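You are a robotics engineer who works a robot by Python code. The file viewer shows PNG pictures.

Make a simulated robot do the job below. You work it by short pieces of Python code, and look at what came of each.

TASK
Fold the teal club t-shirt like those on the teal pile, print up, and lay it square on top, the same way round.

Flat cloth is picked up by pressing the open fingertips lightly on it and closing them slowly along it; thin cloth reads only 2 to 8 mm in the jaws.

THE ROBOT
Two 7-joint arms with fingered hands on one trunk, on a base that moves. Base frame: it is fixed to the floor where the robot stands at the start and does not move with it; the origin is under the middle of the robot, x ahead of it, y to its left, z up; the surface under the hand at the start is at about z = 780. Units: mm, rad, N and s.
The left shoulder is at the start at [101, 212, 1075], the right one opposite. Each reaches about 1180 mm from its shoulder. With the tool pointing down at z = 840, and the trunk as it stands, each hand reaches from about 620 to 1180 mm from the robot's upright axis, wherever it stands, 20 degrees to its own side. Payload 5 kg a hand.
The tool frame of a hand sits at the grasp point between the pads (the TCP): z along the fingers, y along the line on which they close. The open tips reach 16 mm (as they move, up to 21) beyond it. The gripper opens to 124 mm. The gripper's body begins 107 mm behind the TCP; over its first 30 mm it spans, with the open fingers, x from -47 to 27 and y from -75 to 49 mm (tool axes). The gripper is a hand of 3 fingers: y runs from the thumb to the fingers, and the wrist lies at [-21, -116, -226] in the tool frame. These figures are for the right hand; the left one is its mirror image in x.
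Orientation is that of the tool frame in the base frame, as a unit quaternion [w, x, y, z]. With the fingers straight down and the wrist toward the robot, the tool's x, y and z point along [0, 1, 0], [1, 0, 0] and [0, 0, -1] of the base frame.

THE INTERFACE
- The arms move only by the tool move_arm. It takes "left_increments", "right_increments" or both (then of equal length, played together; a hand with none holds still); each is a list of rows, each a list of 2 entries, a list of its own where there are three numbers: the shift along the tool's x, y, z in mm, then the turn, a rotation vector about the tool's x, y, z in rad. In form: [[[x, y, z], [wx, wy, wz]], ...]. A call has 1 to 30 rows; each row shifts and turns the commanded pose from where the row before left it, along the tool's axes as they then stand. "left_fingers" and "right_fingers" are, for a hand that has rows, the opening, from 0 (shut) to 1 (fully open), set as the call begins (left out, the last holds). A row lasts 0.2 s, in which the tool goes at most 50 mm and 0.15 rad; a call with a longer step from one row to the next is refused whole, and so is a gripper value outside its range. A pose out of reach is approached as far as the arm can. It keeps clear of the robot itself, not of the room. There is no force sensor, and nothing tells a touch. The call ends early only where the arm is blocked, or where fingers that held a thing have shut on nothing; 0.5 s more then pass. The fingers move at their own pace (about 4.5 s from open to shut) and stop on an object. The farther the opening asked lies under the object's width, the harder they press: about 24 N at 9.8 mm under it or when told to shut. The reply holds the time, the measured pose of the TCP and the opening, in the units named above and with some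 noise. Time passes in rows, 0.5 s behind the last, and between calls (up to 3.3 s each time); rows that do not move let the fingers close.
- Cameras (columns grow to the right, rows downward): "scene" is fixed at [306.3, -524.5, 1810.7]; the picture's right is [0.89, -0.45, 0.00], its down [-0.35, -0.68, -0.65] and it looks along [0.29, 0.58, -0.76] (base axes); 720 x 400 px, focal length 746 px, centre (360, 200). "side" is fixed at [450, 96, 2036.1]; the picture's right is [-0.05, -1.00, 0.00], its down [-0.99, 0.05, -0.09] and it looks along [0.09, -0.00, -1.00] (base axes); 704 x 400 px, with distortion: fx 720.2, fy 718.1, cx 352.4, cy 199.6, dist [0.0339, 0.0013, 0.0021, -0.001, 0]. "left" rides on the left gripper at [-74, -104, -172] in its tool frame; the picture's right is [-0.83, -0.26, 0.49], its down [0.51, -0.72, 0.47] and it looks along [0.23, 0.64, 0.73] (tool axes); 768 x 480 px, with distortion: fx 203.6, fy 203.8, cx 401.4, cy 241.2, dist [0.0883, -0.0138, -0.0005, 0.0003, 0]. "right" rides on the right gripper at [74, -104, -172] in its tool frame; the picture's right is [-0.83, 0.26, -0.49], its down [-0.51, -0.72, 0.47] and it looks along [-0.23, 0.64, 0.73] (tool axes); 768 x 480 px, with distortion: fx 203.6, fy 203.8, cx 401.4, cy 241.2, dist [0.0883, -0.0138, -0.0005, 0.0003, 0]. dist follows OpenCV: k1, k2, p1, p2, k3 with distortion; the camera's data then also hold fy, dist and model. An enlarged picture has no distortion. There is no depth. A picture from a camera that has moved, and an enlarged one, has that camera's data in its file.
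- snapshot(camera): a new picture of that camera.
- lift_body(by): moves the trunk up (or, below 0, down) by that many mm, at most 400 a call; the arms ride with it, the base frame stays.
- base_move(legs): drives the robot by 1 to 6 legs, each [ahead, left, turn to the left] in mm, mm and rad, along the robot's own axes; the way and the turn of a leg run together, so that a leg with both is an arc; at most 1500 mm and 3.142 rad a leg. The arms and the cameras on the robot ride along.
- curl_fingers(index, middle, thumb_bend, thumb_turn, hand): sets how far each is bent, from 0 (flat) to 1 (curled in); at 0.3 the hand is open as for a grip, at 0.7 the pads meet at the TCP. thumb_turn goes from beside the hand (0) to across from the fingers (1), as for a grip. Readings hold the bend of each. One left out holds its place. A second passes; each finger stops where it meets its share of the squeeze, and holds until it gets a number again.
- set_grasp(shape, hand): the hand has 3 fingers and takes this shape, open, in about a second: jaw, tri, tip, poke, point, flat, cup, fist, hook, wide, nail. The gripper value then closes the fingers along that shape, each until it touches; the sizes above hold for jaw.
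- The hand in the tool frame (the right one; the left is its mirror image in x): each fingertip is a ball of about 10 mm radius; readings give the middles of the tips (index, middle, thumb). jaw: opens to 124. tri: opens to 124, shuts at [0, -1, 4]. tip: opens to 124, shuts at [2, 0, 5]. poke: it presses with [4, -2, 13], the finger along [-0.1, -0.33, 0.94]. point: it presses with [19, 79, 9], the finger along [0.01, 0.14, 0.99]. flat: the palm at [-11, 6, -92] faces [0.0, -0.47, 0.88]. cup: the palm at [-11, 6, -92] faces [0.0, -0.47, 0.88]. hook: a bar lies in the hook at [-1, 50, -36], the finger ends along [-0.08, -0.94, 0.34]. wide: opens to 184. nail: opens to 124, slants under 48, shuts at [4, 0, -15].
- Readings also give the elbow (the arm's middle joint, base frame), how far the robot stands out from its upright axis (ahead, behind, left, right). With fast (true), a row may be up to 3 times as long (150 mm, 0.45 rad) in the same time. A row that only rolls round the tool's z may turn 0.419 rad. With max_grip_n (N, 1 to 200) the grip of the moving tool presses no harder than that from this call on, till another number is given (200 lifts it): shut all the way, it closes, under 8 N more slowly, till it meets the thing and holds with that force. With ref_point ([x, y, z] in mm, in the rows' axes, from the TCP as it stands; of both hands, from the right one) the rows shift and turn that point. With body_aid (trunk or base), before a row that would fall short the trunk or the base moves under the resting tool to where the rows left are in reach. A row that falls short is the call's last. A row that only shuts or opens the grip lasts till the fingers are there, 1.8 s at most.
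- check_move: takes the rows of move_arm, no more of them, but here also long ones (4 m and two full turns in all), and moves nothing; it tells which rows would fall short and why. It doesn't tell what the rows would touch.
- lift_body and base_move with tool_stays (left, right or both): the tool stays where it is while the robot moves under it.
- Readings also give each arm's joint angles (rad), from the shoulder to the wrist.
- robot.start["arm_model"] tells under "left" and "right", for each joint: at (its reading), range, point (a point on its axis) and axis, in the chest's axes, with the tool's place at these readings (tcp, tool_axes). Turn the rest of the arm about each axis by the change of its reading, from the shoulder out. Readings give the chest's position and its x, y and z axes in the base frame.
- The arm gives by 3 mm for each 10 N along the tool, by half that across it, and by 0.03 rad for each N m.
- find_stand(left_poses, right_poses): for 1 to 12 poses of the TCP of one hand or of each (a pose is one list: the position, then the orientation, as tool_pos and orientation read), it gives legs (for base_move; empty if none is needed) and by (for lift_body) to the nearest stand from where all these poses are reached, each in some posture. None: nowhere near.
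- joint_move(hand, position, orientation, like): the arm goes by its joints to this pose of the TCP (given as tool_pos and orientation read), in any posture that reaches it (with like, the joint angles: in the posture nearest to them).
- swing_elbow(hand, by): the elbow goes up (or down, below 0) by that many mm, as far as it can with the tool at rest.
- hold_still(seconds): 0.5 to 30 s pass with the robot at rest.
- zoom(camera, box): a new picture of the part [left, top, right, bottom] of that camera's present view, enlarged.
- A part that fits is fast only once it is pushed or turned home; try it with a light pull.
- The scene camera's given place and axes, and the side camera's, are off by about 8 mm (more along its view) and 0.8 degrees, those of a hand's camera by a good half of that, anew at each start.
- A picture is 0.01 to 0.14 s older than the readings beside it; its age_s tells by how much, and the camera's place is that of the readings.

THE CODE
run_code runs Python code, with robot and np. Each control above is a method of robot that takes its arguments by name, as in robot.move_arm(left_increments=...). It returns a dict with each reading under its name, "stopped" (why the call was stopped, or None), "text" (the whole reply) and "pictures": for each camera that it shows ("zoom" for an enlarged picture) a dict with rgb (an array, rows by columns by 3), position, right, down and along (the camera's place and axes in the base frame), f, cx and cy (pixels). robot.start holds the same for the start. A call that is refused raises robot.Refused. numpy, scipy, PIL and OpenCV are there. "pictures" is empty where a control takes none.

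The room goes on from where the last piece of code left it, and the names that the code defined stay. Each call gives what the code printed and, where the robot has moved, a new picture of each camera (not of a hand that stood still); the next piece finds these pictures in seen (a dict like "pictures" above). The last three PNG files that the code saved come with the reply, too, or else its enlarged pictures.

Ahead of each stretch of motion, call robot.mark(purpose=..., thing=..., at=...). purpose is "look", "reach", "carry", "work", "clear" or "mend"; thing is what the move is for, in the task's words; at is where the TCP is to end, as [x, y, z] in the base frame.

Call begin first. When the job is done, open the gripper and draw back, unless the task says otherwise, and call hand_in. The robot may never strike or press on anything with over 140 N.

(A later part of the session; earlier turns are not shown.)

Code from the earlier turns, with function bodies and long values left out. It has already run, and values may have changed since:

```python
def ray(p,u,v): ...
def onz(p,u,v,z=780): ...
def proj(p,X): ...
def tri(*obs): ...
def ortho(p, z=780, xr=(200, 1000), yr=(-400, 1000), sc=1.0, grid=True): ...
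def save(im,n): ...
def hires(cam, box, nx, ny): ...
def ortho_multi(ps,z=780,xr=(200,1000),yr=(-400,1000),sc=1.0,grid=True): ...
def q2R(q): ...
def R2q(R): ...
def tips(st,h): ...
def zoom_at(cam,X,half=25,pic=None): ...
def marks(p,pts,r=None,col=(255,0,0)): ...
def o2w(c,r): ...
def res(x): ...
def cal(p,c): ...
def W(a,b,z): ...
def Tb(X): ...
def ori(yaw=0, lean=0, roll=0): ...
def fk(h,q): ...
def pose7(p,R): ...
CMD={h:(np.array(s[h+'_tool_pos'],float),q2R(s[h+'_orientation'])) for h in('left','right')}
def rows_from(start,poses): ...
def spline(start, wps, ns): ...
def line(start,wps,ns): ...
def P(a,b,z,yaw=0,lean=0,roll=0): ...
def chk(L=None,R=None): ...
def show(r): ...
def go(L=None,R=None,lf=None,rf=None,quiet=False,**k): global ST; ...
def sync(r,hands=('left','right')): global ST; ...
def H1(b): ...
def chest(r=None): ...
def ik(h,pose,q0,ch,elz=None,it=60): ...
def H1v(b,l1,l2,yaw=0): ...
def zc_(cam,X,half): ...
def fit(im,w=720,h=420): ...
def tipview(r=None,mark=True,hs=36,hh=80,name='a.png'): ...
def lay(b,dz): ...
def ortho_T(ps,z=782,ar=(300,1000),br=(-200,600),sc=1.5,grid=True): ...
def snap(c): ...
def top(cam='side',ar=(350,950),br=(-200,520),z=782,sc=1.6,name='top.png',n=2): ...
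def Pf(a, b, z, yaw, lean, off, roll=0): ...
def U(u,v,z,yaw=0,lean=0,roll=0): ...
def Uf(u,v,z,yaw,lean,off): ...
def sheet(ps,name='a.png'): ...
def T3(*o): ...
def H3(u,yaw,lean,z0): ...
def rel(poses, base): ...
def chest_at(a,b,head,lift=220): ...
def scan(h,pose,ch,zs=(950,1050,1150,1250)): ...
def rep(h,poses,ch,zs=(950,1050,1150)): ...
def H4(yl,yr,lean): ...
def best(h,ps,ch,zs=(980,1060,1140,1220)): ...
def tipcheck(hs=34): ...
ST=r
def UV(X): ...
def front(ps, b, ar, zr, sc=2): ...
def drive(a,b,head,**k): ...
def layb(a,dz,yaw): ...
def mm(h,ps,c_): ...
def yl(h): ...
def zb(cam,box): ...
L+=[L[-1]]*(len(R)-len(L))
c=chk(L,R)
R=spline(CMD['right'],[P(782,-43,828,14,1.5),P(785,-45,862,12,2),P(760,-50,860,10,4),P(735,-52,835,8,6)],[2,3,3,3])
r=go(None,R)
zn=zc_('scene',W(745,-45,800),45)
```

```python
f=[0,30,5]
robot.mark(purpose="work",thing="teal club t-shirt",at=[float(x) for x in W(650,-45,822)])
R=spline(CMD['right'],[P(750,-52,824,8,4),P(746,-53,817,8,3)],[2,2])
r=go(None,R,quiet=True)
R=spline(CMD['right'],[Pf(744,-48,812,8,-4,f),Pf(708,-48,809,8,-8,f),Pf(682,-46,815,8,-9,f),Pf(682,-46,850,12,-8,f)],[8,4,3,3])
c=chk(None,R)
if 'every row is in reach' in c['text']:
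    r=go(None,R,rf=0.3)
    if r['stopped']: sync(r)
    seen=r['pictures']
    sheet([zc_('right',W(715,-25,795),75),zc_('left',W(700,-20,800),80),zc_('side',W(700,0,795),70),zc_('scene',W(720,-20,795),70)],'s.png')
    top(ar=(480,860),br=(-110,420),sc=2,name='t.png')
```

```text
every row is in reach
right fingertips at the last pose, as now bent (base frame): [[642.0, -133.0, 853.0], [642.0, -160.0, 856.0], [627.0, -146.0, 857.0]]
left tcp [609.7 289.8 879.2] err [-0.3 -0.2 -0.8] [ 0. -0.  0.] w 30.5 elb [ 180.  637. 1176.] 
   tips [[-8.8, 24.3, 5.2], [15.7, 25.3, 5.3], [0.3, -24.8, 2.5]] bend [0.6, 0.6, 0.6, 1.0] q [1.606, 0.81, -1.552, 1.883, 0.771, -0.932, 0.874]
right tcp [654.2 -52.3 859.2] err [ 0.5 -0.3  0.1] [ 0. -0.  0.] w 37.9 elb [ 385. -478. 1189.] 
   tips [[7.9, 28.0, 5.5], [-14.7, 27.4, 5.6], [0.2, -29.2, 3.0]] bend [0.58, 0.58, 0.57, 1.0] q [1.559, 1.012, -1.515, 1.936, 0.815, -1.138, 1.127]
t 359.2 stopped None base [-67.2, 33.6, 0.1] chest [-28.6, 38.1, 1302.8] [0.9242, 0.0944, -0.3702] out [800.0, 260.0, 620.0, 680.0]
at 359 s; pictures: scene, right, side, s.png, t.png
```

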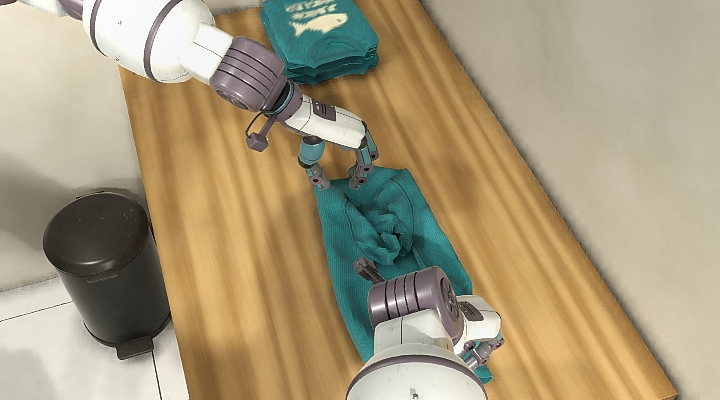

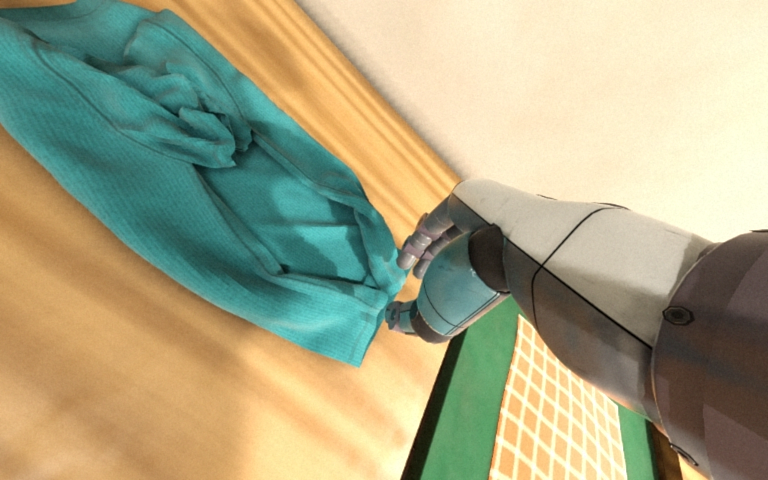

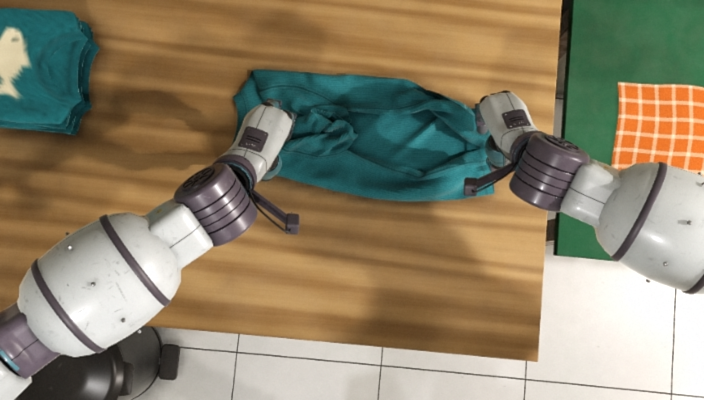

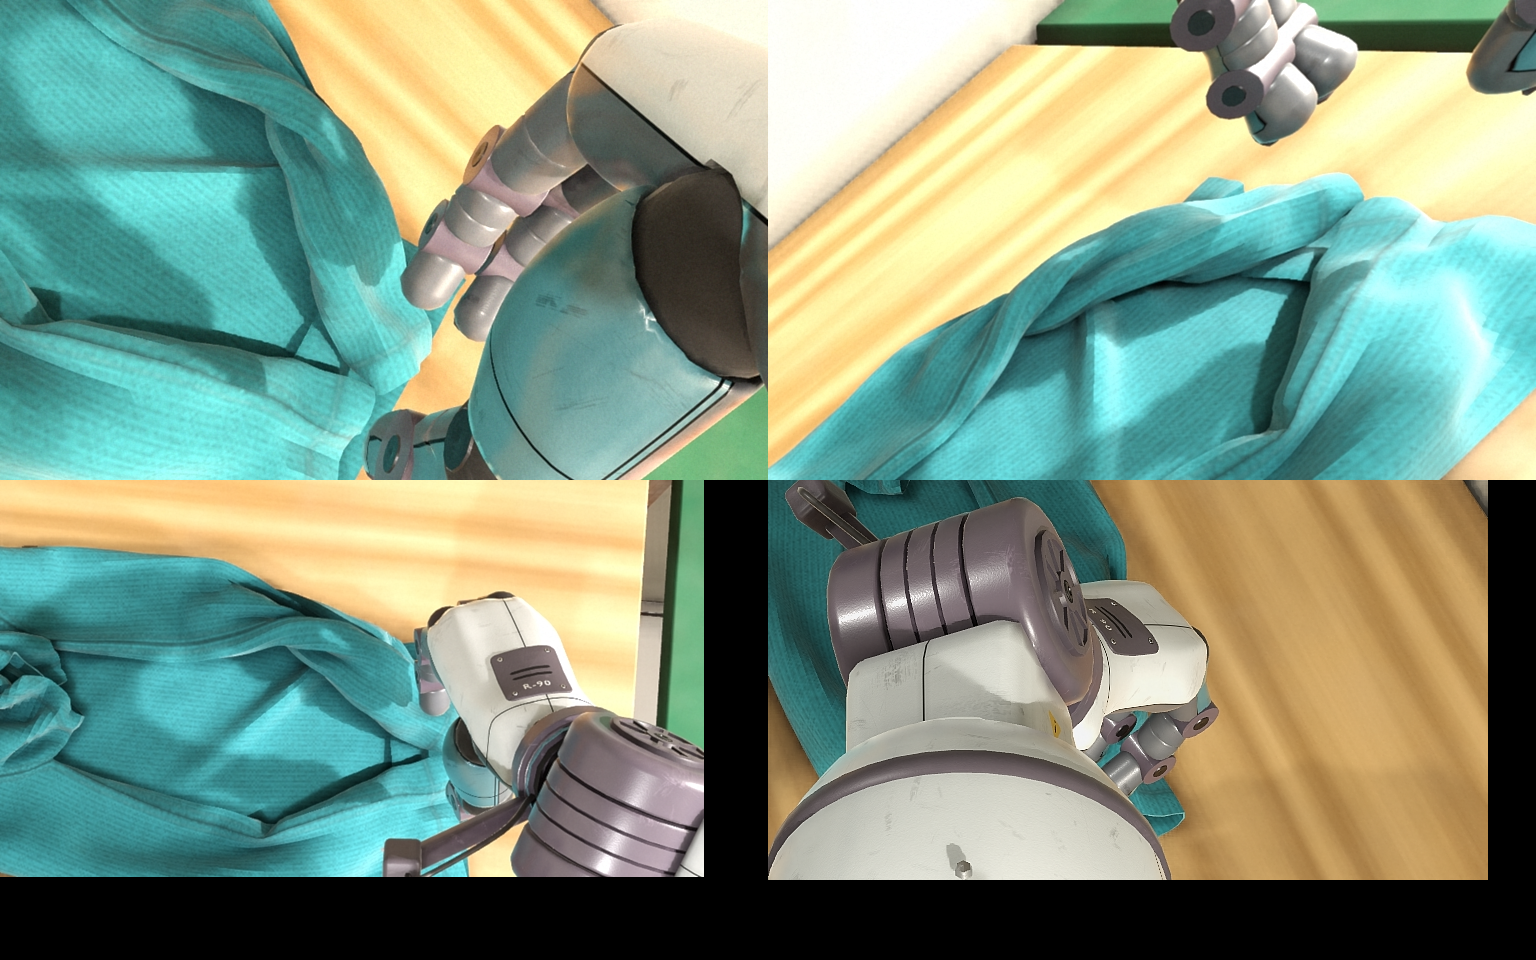

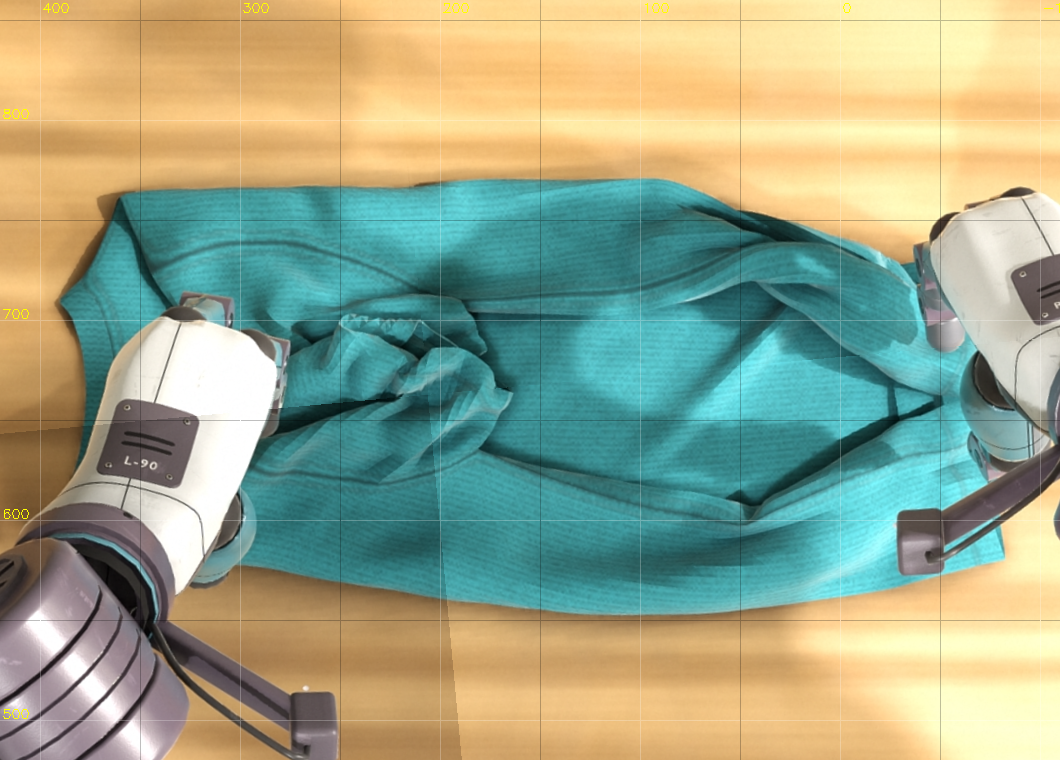

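```python
print(Tb(CMD['left'][0]), Tb(CMD['right'][0]))
seen={c:robot.snapshot(camera=c)['pictures'][c] for c in('scene','side','left','right')}
zl=zc_('left',W(670,225,800),55); zr=zc_('right',W(670,225,800),60); zs=zc_('side',W(670,235,800),45); zn=zc_('scene',W(670,235,800),48)
sheet([zl,zr,zs,zn],'s.png')
```

```text
[610. 290. 880.] [653.62 -52.03 859.13]
at 359 s; pictures: s.png
```

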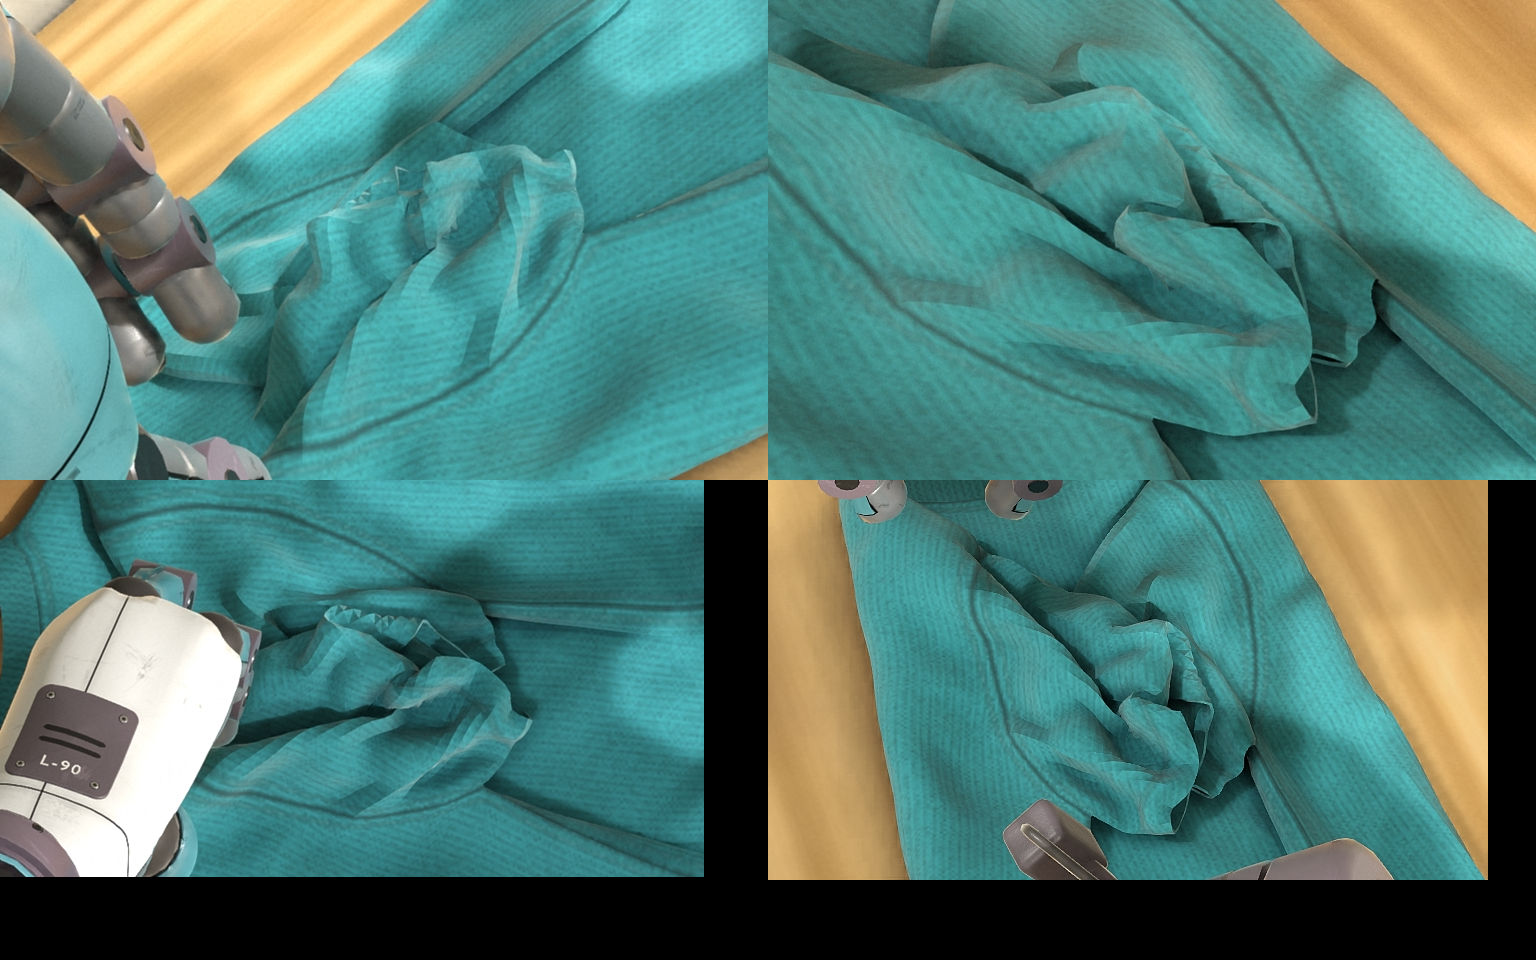

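```python
robot.mark(purpose="mend",thing="teal club t-shirt",at=[float(x) for x in W(618,308,792.5)])
L=spline(CMD['left'],[P(616,305,850,-50,1.5),P(618,308,815,-62,1.5),P(618,308,792.5,-62,1.5)],[6,4,3])
R=spline(CMD['right'],[P(610,50,862,62,0),P(586,100,822,82,1.5),P(586,100,800.5,82,1.5)],[7,3,3])
c=chk(L,R)
if 'every row is in reach' in c['text']:
    r=go(L,R,lf=0.23,rf=0.22)
    if r['stopped']: sync(r)
    seen=r['pictures']
    sheet([zc_('left',W(618,308,795),55),zc_('right',W(586,100,795),55),zc_('scene',W(618,308,795),60),zc_('left',W(586,100,795),60)],'s.png')
    top(ar=(480,860),br=(-110,420),sc=2,name='t.png')
```

```text
every row is in reach
left fingertips at the last pose, as now bent (base frame): [[655.0, 191.0, 788.0], [678.0, 198.0, 788.0], [647.0, 240.0, 788.0]]
right fingertips at the last pose, as now bent (base frame): [[595.0, 45.0, 796.0], [617.0, 38.0, 796.0], [586.0, -12.0, 797.0]]
left tcp [617.5 306.8 793.8] err [-0.5 -1.2  1.3] [-0.01  0.    0.  ] w 27.8 elb [ 204.  613. 1155.] 
   tips [[-8.8, 21.1, 3.6], [15.1, 22.0, 4.3], [1.0, -21.0, 2.3]] bend [0.64, 0.62, 0.61, 1.0] q [1.569, 0.731, -1.599, 1.478, 1.808, -0.73, -0.824]
right tcp [586.5 100.8 803.7] err [0.5 0.8 3.2] [ 0.  0. -0.] w 26.9 elb [ 430. -409. 1168.] 
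   tips [[8.2, 22.6, 5.2], [-15.1, 24.6, 4.5], [-0.8, -25.0, 4.5]] bend [0.62, 0.61, 0.62, 1.0] q [1.581, 0.833, -1.669, 1.778, 1.438, -0.614, -0.3]
t 362.2 stopped None base [-67.2, 33.6, 0.1] chest [-30.1, 37.7, 1303.8] [0.9252, 0.0946, -0.3676] out [800.0, 260.0, 590.0, 620.0]
at 362 s; pictures: scene, right, left, side, s.png, t.png
```

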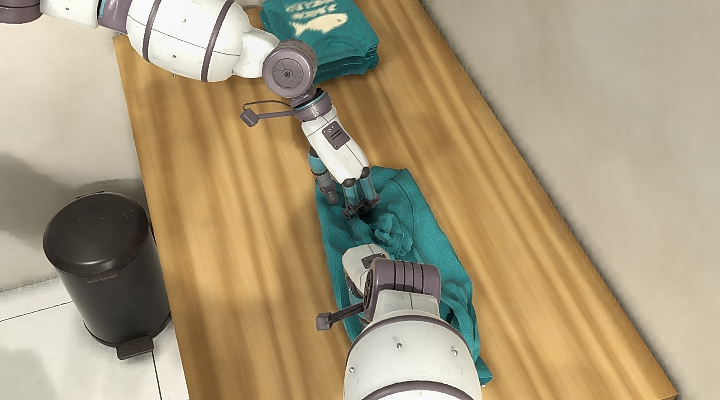

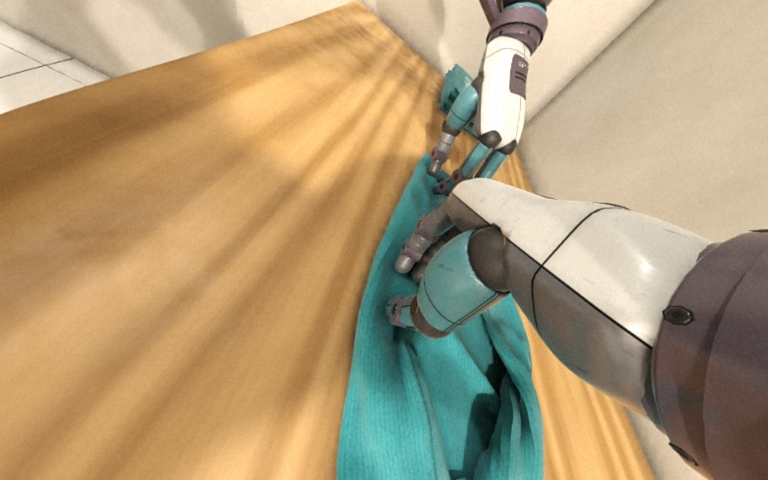

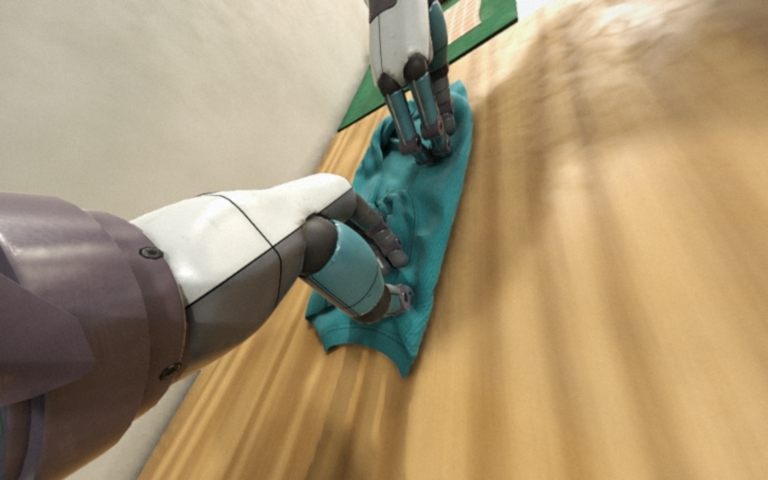

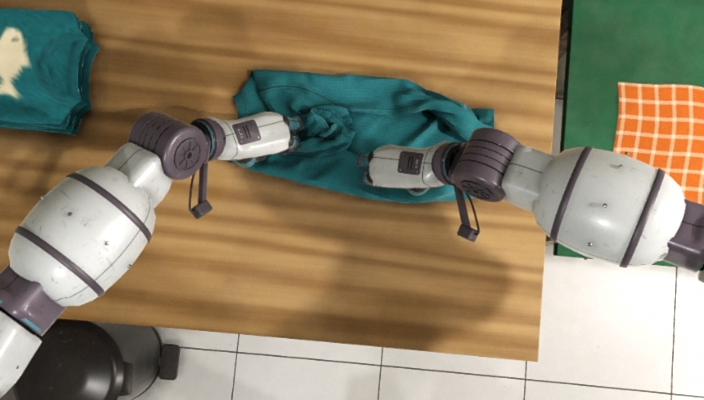

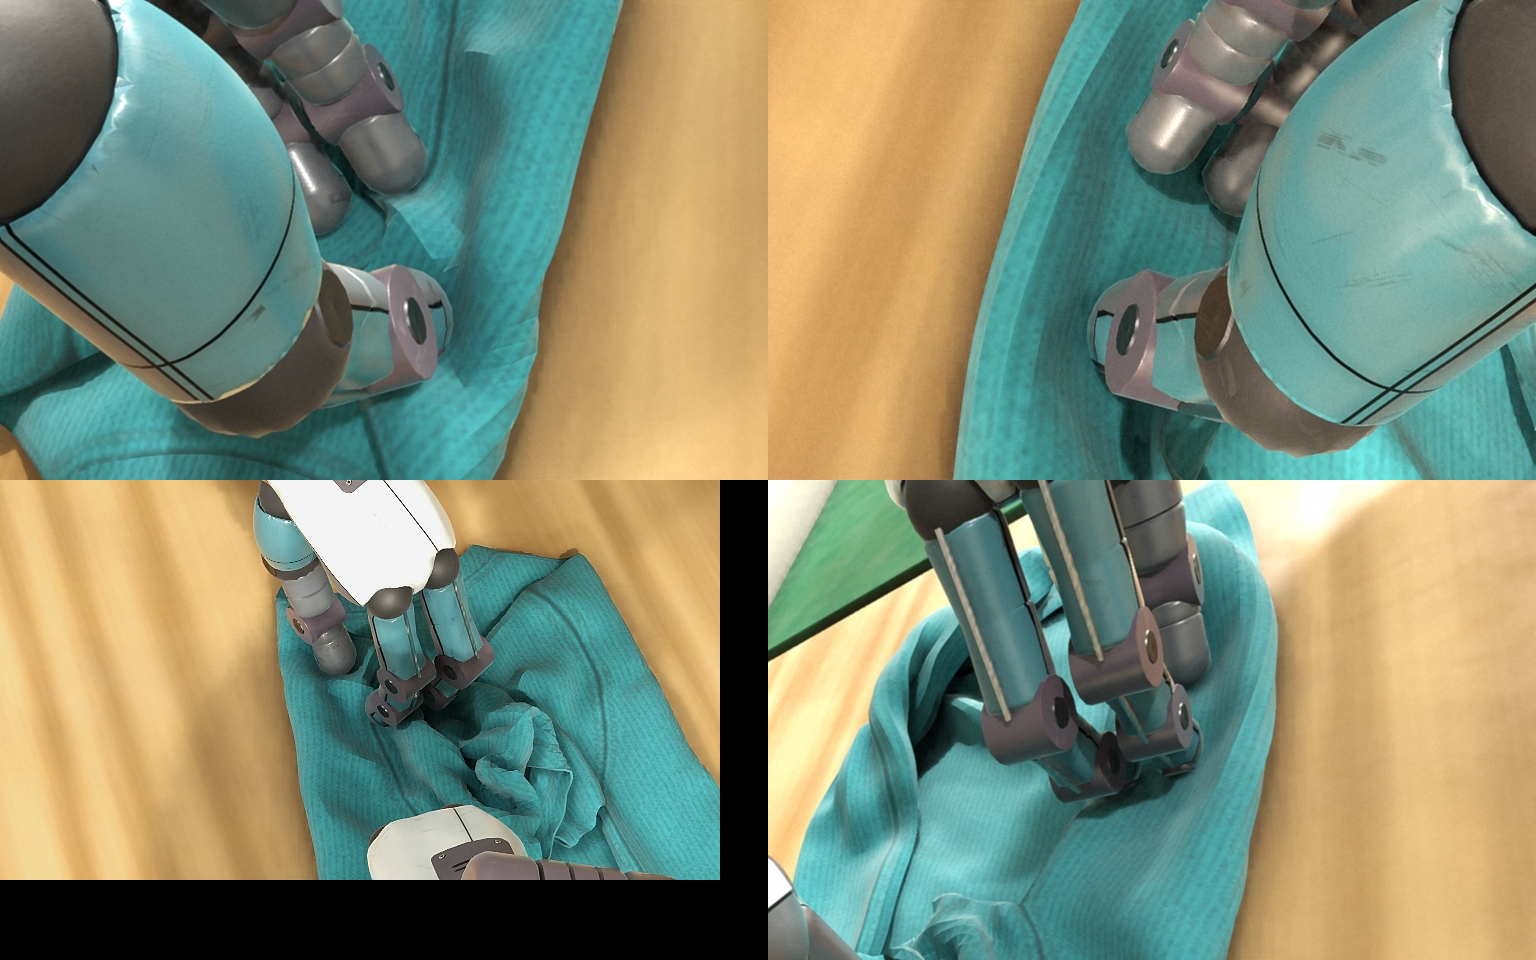

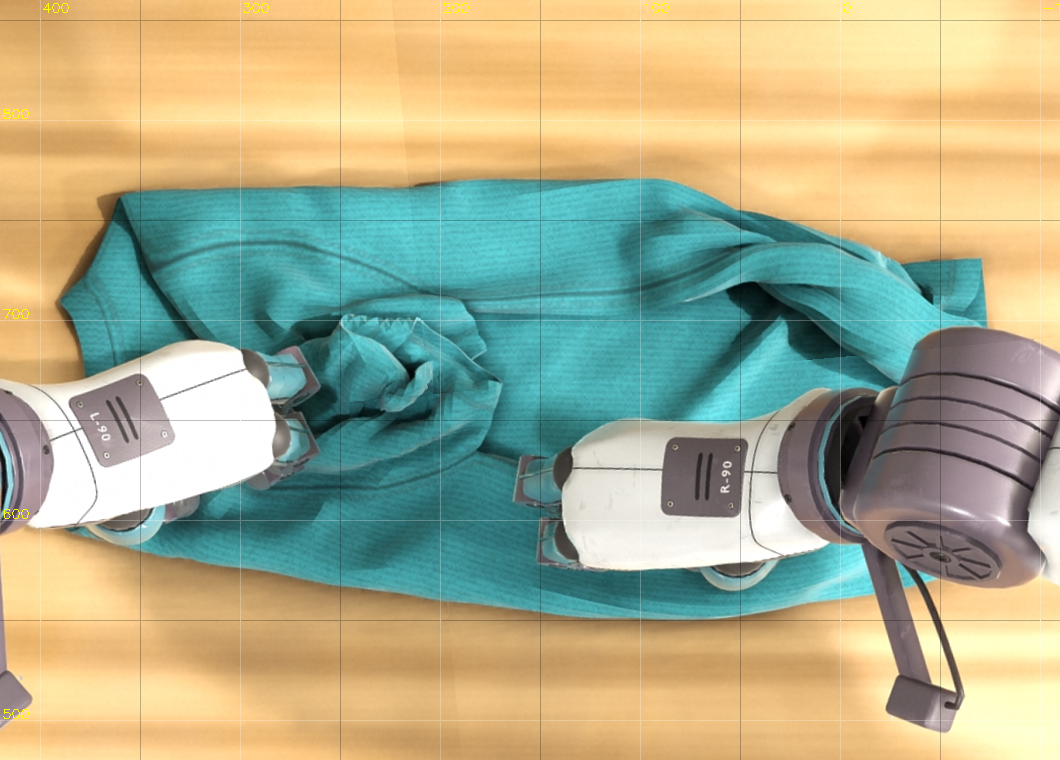

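```python
print(CMD)
top(ar=(450,900),br=(-180,520),z=785,sc=1.6,name='t.png')
```

```text
{'left': (array([655.61, 216.71, 792.5 ]), array([[ 0.94,  0.34,  0.01],
       [ 0.34, -0.94, -0.02],
       [ 0.  ,  0.03, -1.  ]])), 'right': (array([594.27,  15.4 , 800.5 ]), array([[-0.96,  0.28,  0.01],
       [ 0.28,  0.96,  0.03],
       [ 0.  ,  0.03, -1.  ]]))}
at 362 s; pictures: t.png
```

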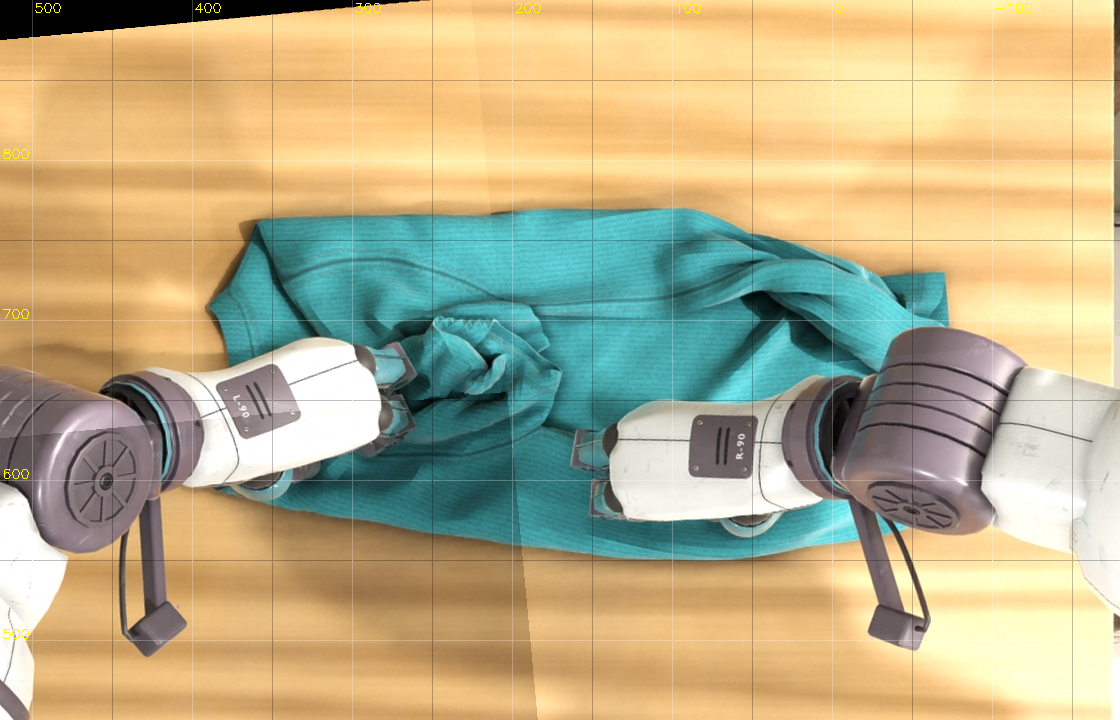

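```python
show(ST)
seen={c:robot.snapshot(camera=c)['pictures'][c] for c in ('scene','left','right','side')}
o=tipview(ST,mark=False,hs=60,hh=100)
save(seen['scene']['rgb'],'s.png')
```

```text
left tcp [617.5 306.8 793.8] err [-0.5 -1.2  1.3] [-0.01  0.    0.  ] w 27.8 elb [ 204.  613. 1155.] 
   tips [[-8.8, 21.1, 3.6], [15.1, 22.0, 4.3], [1.0, -21.0, 2.3]] bend [0.64, 0.62, 0.61, 1.0] q [1.569, 0.731, -1.599, 1.478, 1.808, -0.73, -0.824]
right tcp [586.5 100.8 803.7] err [0.5 0.8 3.2] [ 0.  0. -0.] w 26.9 elb [ 430. -409. 1168.] 
   tips [[8.2, 22.6, 5.2], [-15.1, 24.6, 4.5], [-0.8, -25.0, 4.5]] bend [0.62, 0.61, 0.62, 1.0] q [1.581, 0.833, -1.669, 1.778, 1.438, -0.614, -0.3]
t 362.2 stopped None base [-67.2, 33.6, 0.1] chest [-30.1, 37.7, 1303.8] [0.9252, 0.0946, -0.3676] out [800.0, 260.0, 590.0, 620.0]
at 362 s; pictures: a.png, s.png
```

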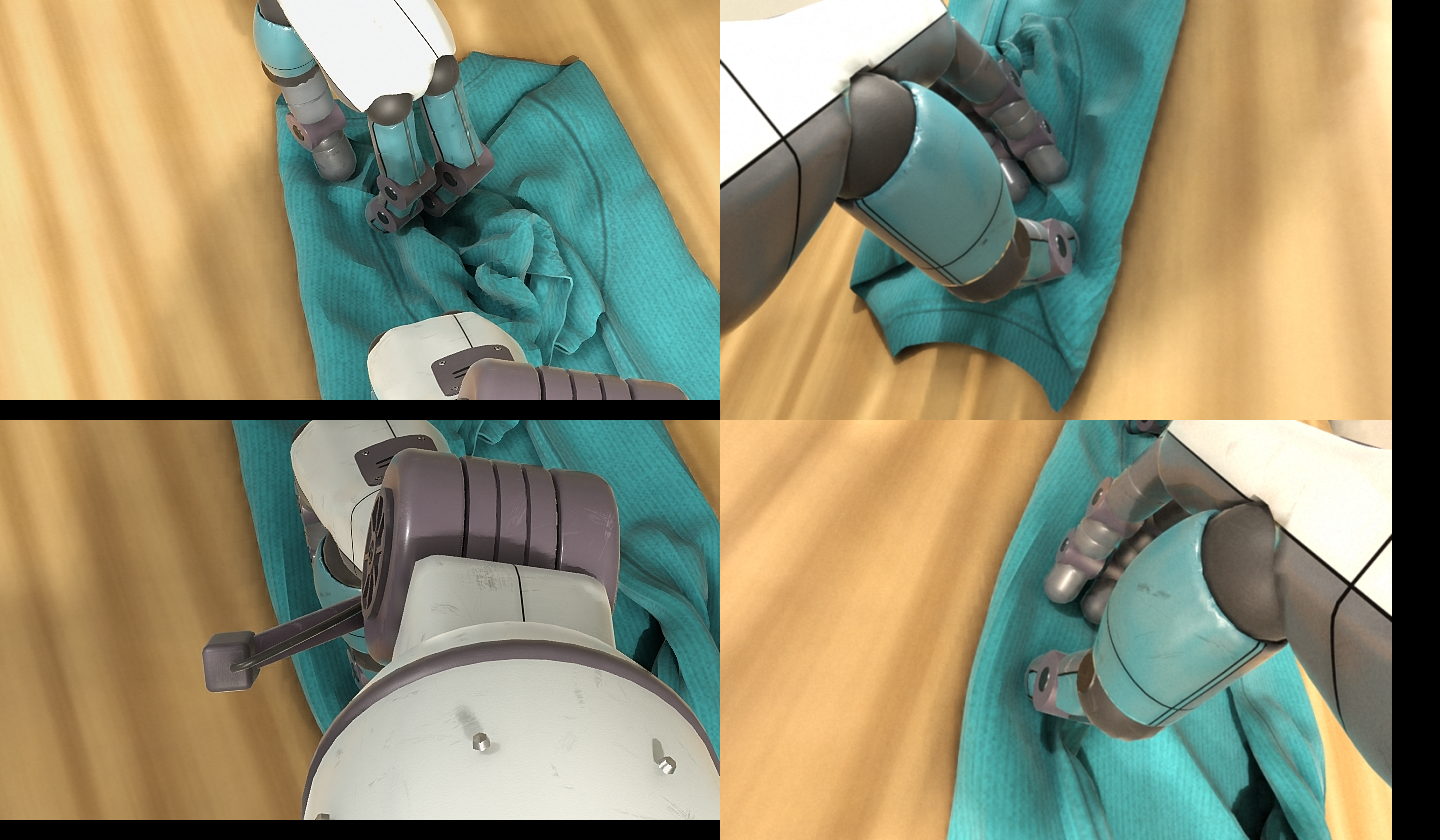

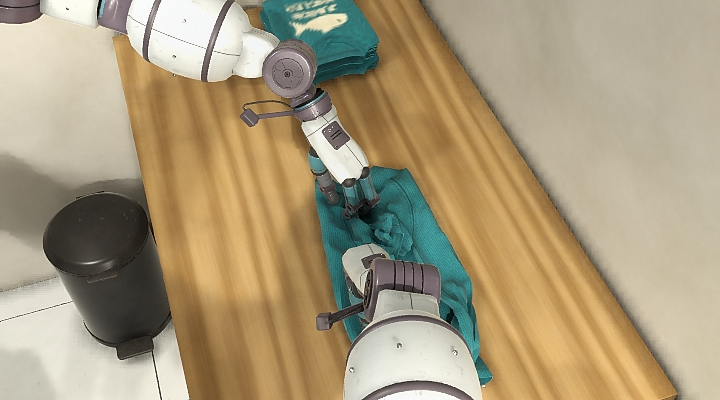

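```python
robot.mark(purpose='reach',thing='near side flap of the teal t-shirt',at=W(618,308,791).tolist())
L=[P(618,308,791,-62,1.5)]*8; R=[P(586,100,800.5,82,1.5)]*8
r=go(L,R,lf=0,rf=0); seen=r['pictures']
o=tipview(r,mark=False,hs=60,hh=100)
```

```text
left tcp [617.5 307.5 792.4] err [-0.5 -0.5  1.4] [-0.01  0.    0.  ] w 5.8 elb [ 204.  613. 1154.] 
   tips [[-8.1, 11.1, 3.8], [15.2, 6.8, 2.8], [-2.3, -7.2, 1.1]] bend [0.7, 0.71, 0.69, 1.0] q [1.567, 0.733, -1.597, 1.478, 1.81, -0.728, -0.826]
right tcp [586.4 100.8 803.4] err [0.4 0.8 2.9] [-0.  0. -0.] w 0.0 elb [ 429. -410. 1168.] 
   tips [[4.3, 7.2, 4.8], [-14.2, 6.2, 3.9], [-3.1, -11.0, 4.5]] bend [0.69, 0.71, 0.7, 1.0] q [1.581, 0.834, -1.667, 1.78, 1.442, -0.611, -0.305]
t 364.3 stopped None base [-67.2, 33.6, 0.1] chest [-29.8, 38.0, 1303.5] [0.9249, 0.0945, -0.3683] out [800.0, 260.0, 590.0, 630.0]
at 365 s; pictures: scene, right, left, side, a.png
```

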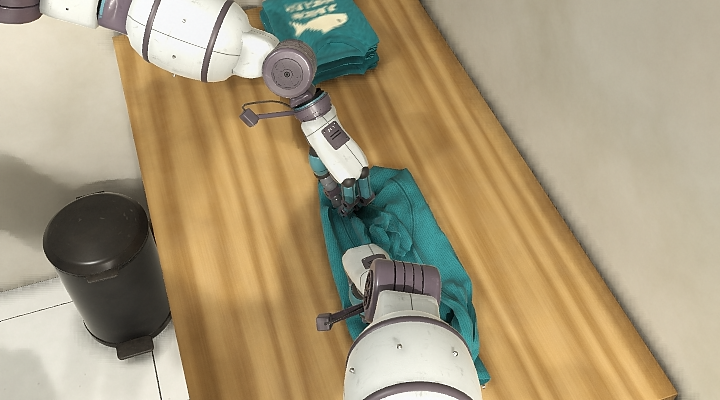

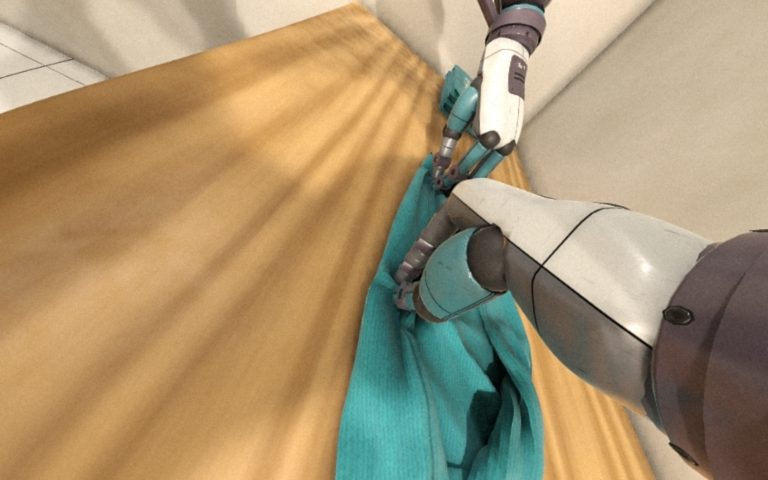

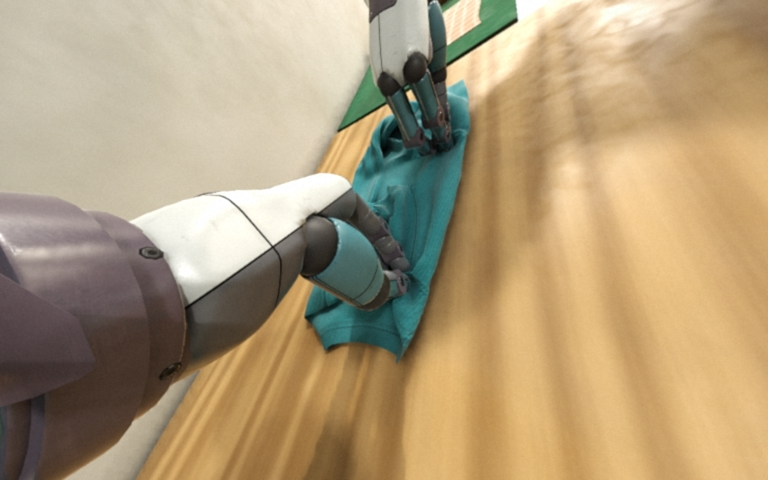

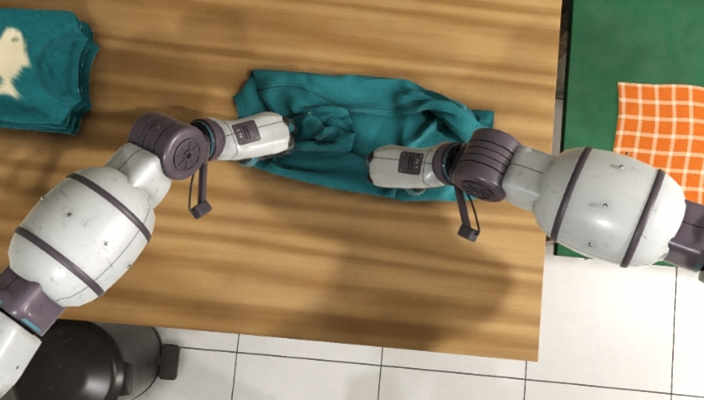

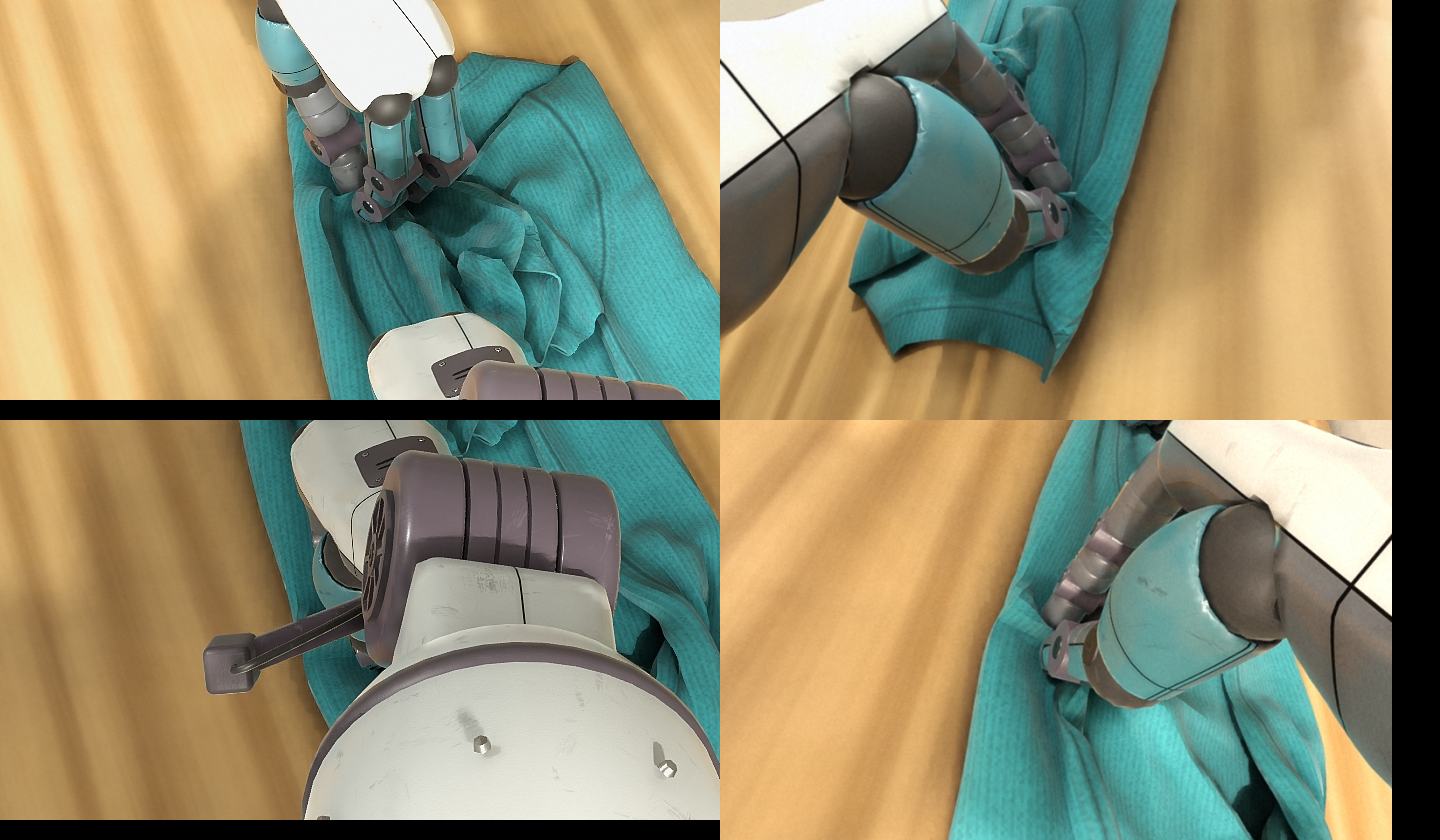

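```python
robot.mark(purpose='work',thing='near side fold of the teal t-shirt',at=W(578,322,803).tolist())
L=spline(CMD['left'],[P(610,311,805,-62,1.5),P(580,322,804,-62,1.5)],[2,4])
R=spline(CMD['right'],[P(591,100,814,82,1.5),P(612,100,813,82,1.5)],[2,4])
c=chk(L,R)
if 'every row is in reach' in c['text']:
    r=go(L,R); seen=r['pictures']
    o=tipview(r,mark=False,hs=70,hh=110)
    top(ar=(450,900),br=(-180,520),z=785,sc=1.6,name='t.png')
```

```text
every row is in reach
left fingertips at the last pose, as now bent (base frame): [[616.0, 222.0, 799.0], [637.0, 234.0, 801.0], [617.0, 242.0, 801.0]]
right fingertips at the last pose, as now bent (base frame): [[618.0, 20.0, 808.0], [636.0, 13.0, 809.0], [620.0, 0.0, 809.0]]
left tcp [580.1 320.9 803.9] err [ 0.1 -1.1 -0.1] [-0.01  0.   -0.  ] w 0.7 elb [ 171.  639. 1163.] 
   tips [[-10.5, 10.5, 5.0], [15.6, 5.0, 2.8], [-2.3, -7.0, 1.4]] bend [0.69, 0.71, 0.7, 1.0] q [1.566, 0.822, -1.597, 1.597, 1.772, -0.721, -0.78]
right tcp [612.9  99.9 812.5] err [ 0.9 -0.1 -0.5] [-0.  0. -0.] w 0.0 elb [ 435. -403. 1173.] 
   tips [[4.3, 7.2, 4.8], [-14.2, 6.2, 3.9], [-3.1, -11.0, 4.5]] bend [0.69, 0.71, 0.7, 1.0] q [1.6, 0.82, -1.656, 1.723, 1.525, -0.63, -0.382]
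t 366.8 stopped None base [-67.2, 33.6, 0.1] chest [-28.8, 37.8, 1303.2] [0.9246, 0.0945, -0.3692] out [760.0, 260.0, 620.0, 620.0]
at 367 s; pictures: scene, right, left, side, a.png, t.png
```

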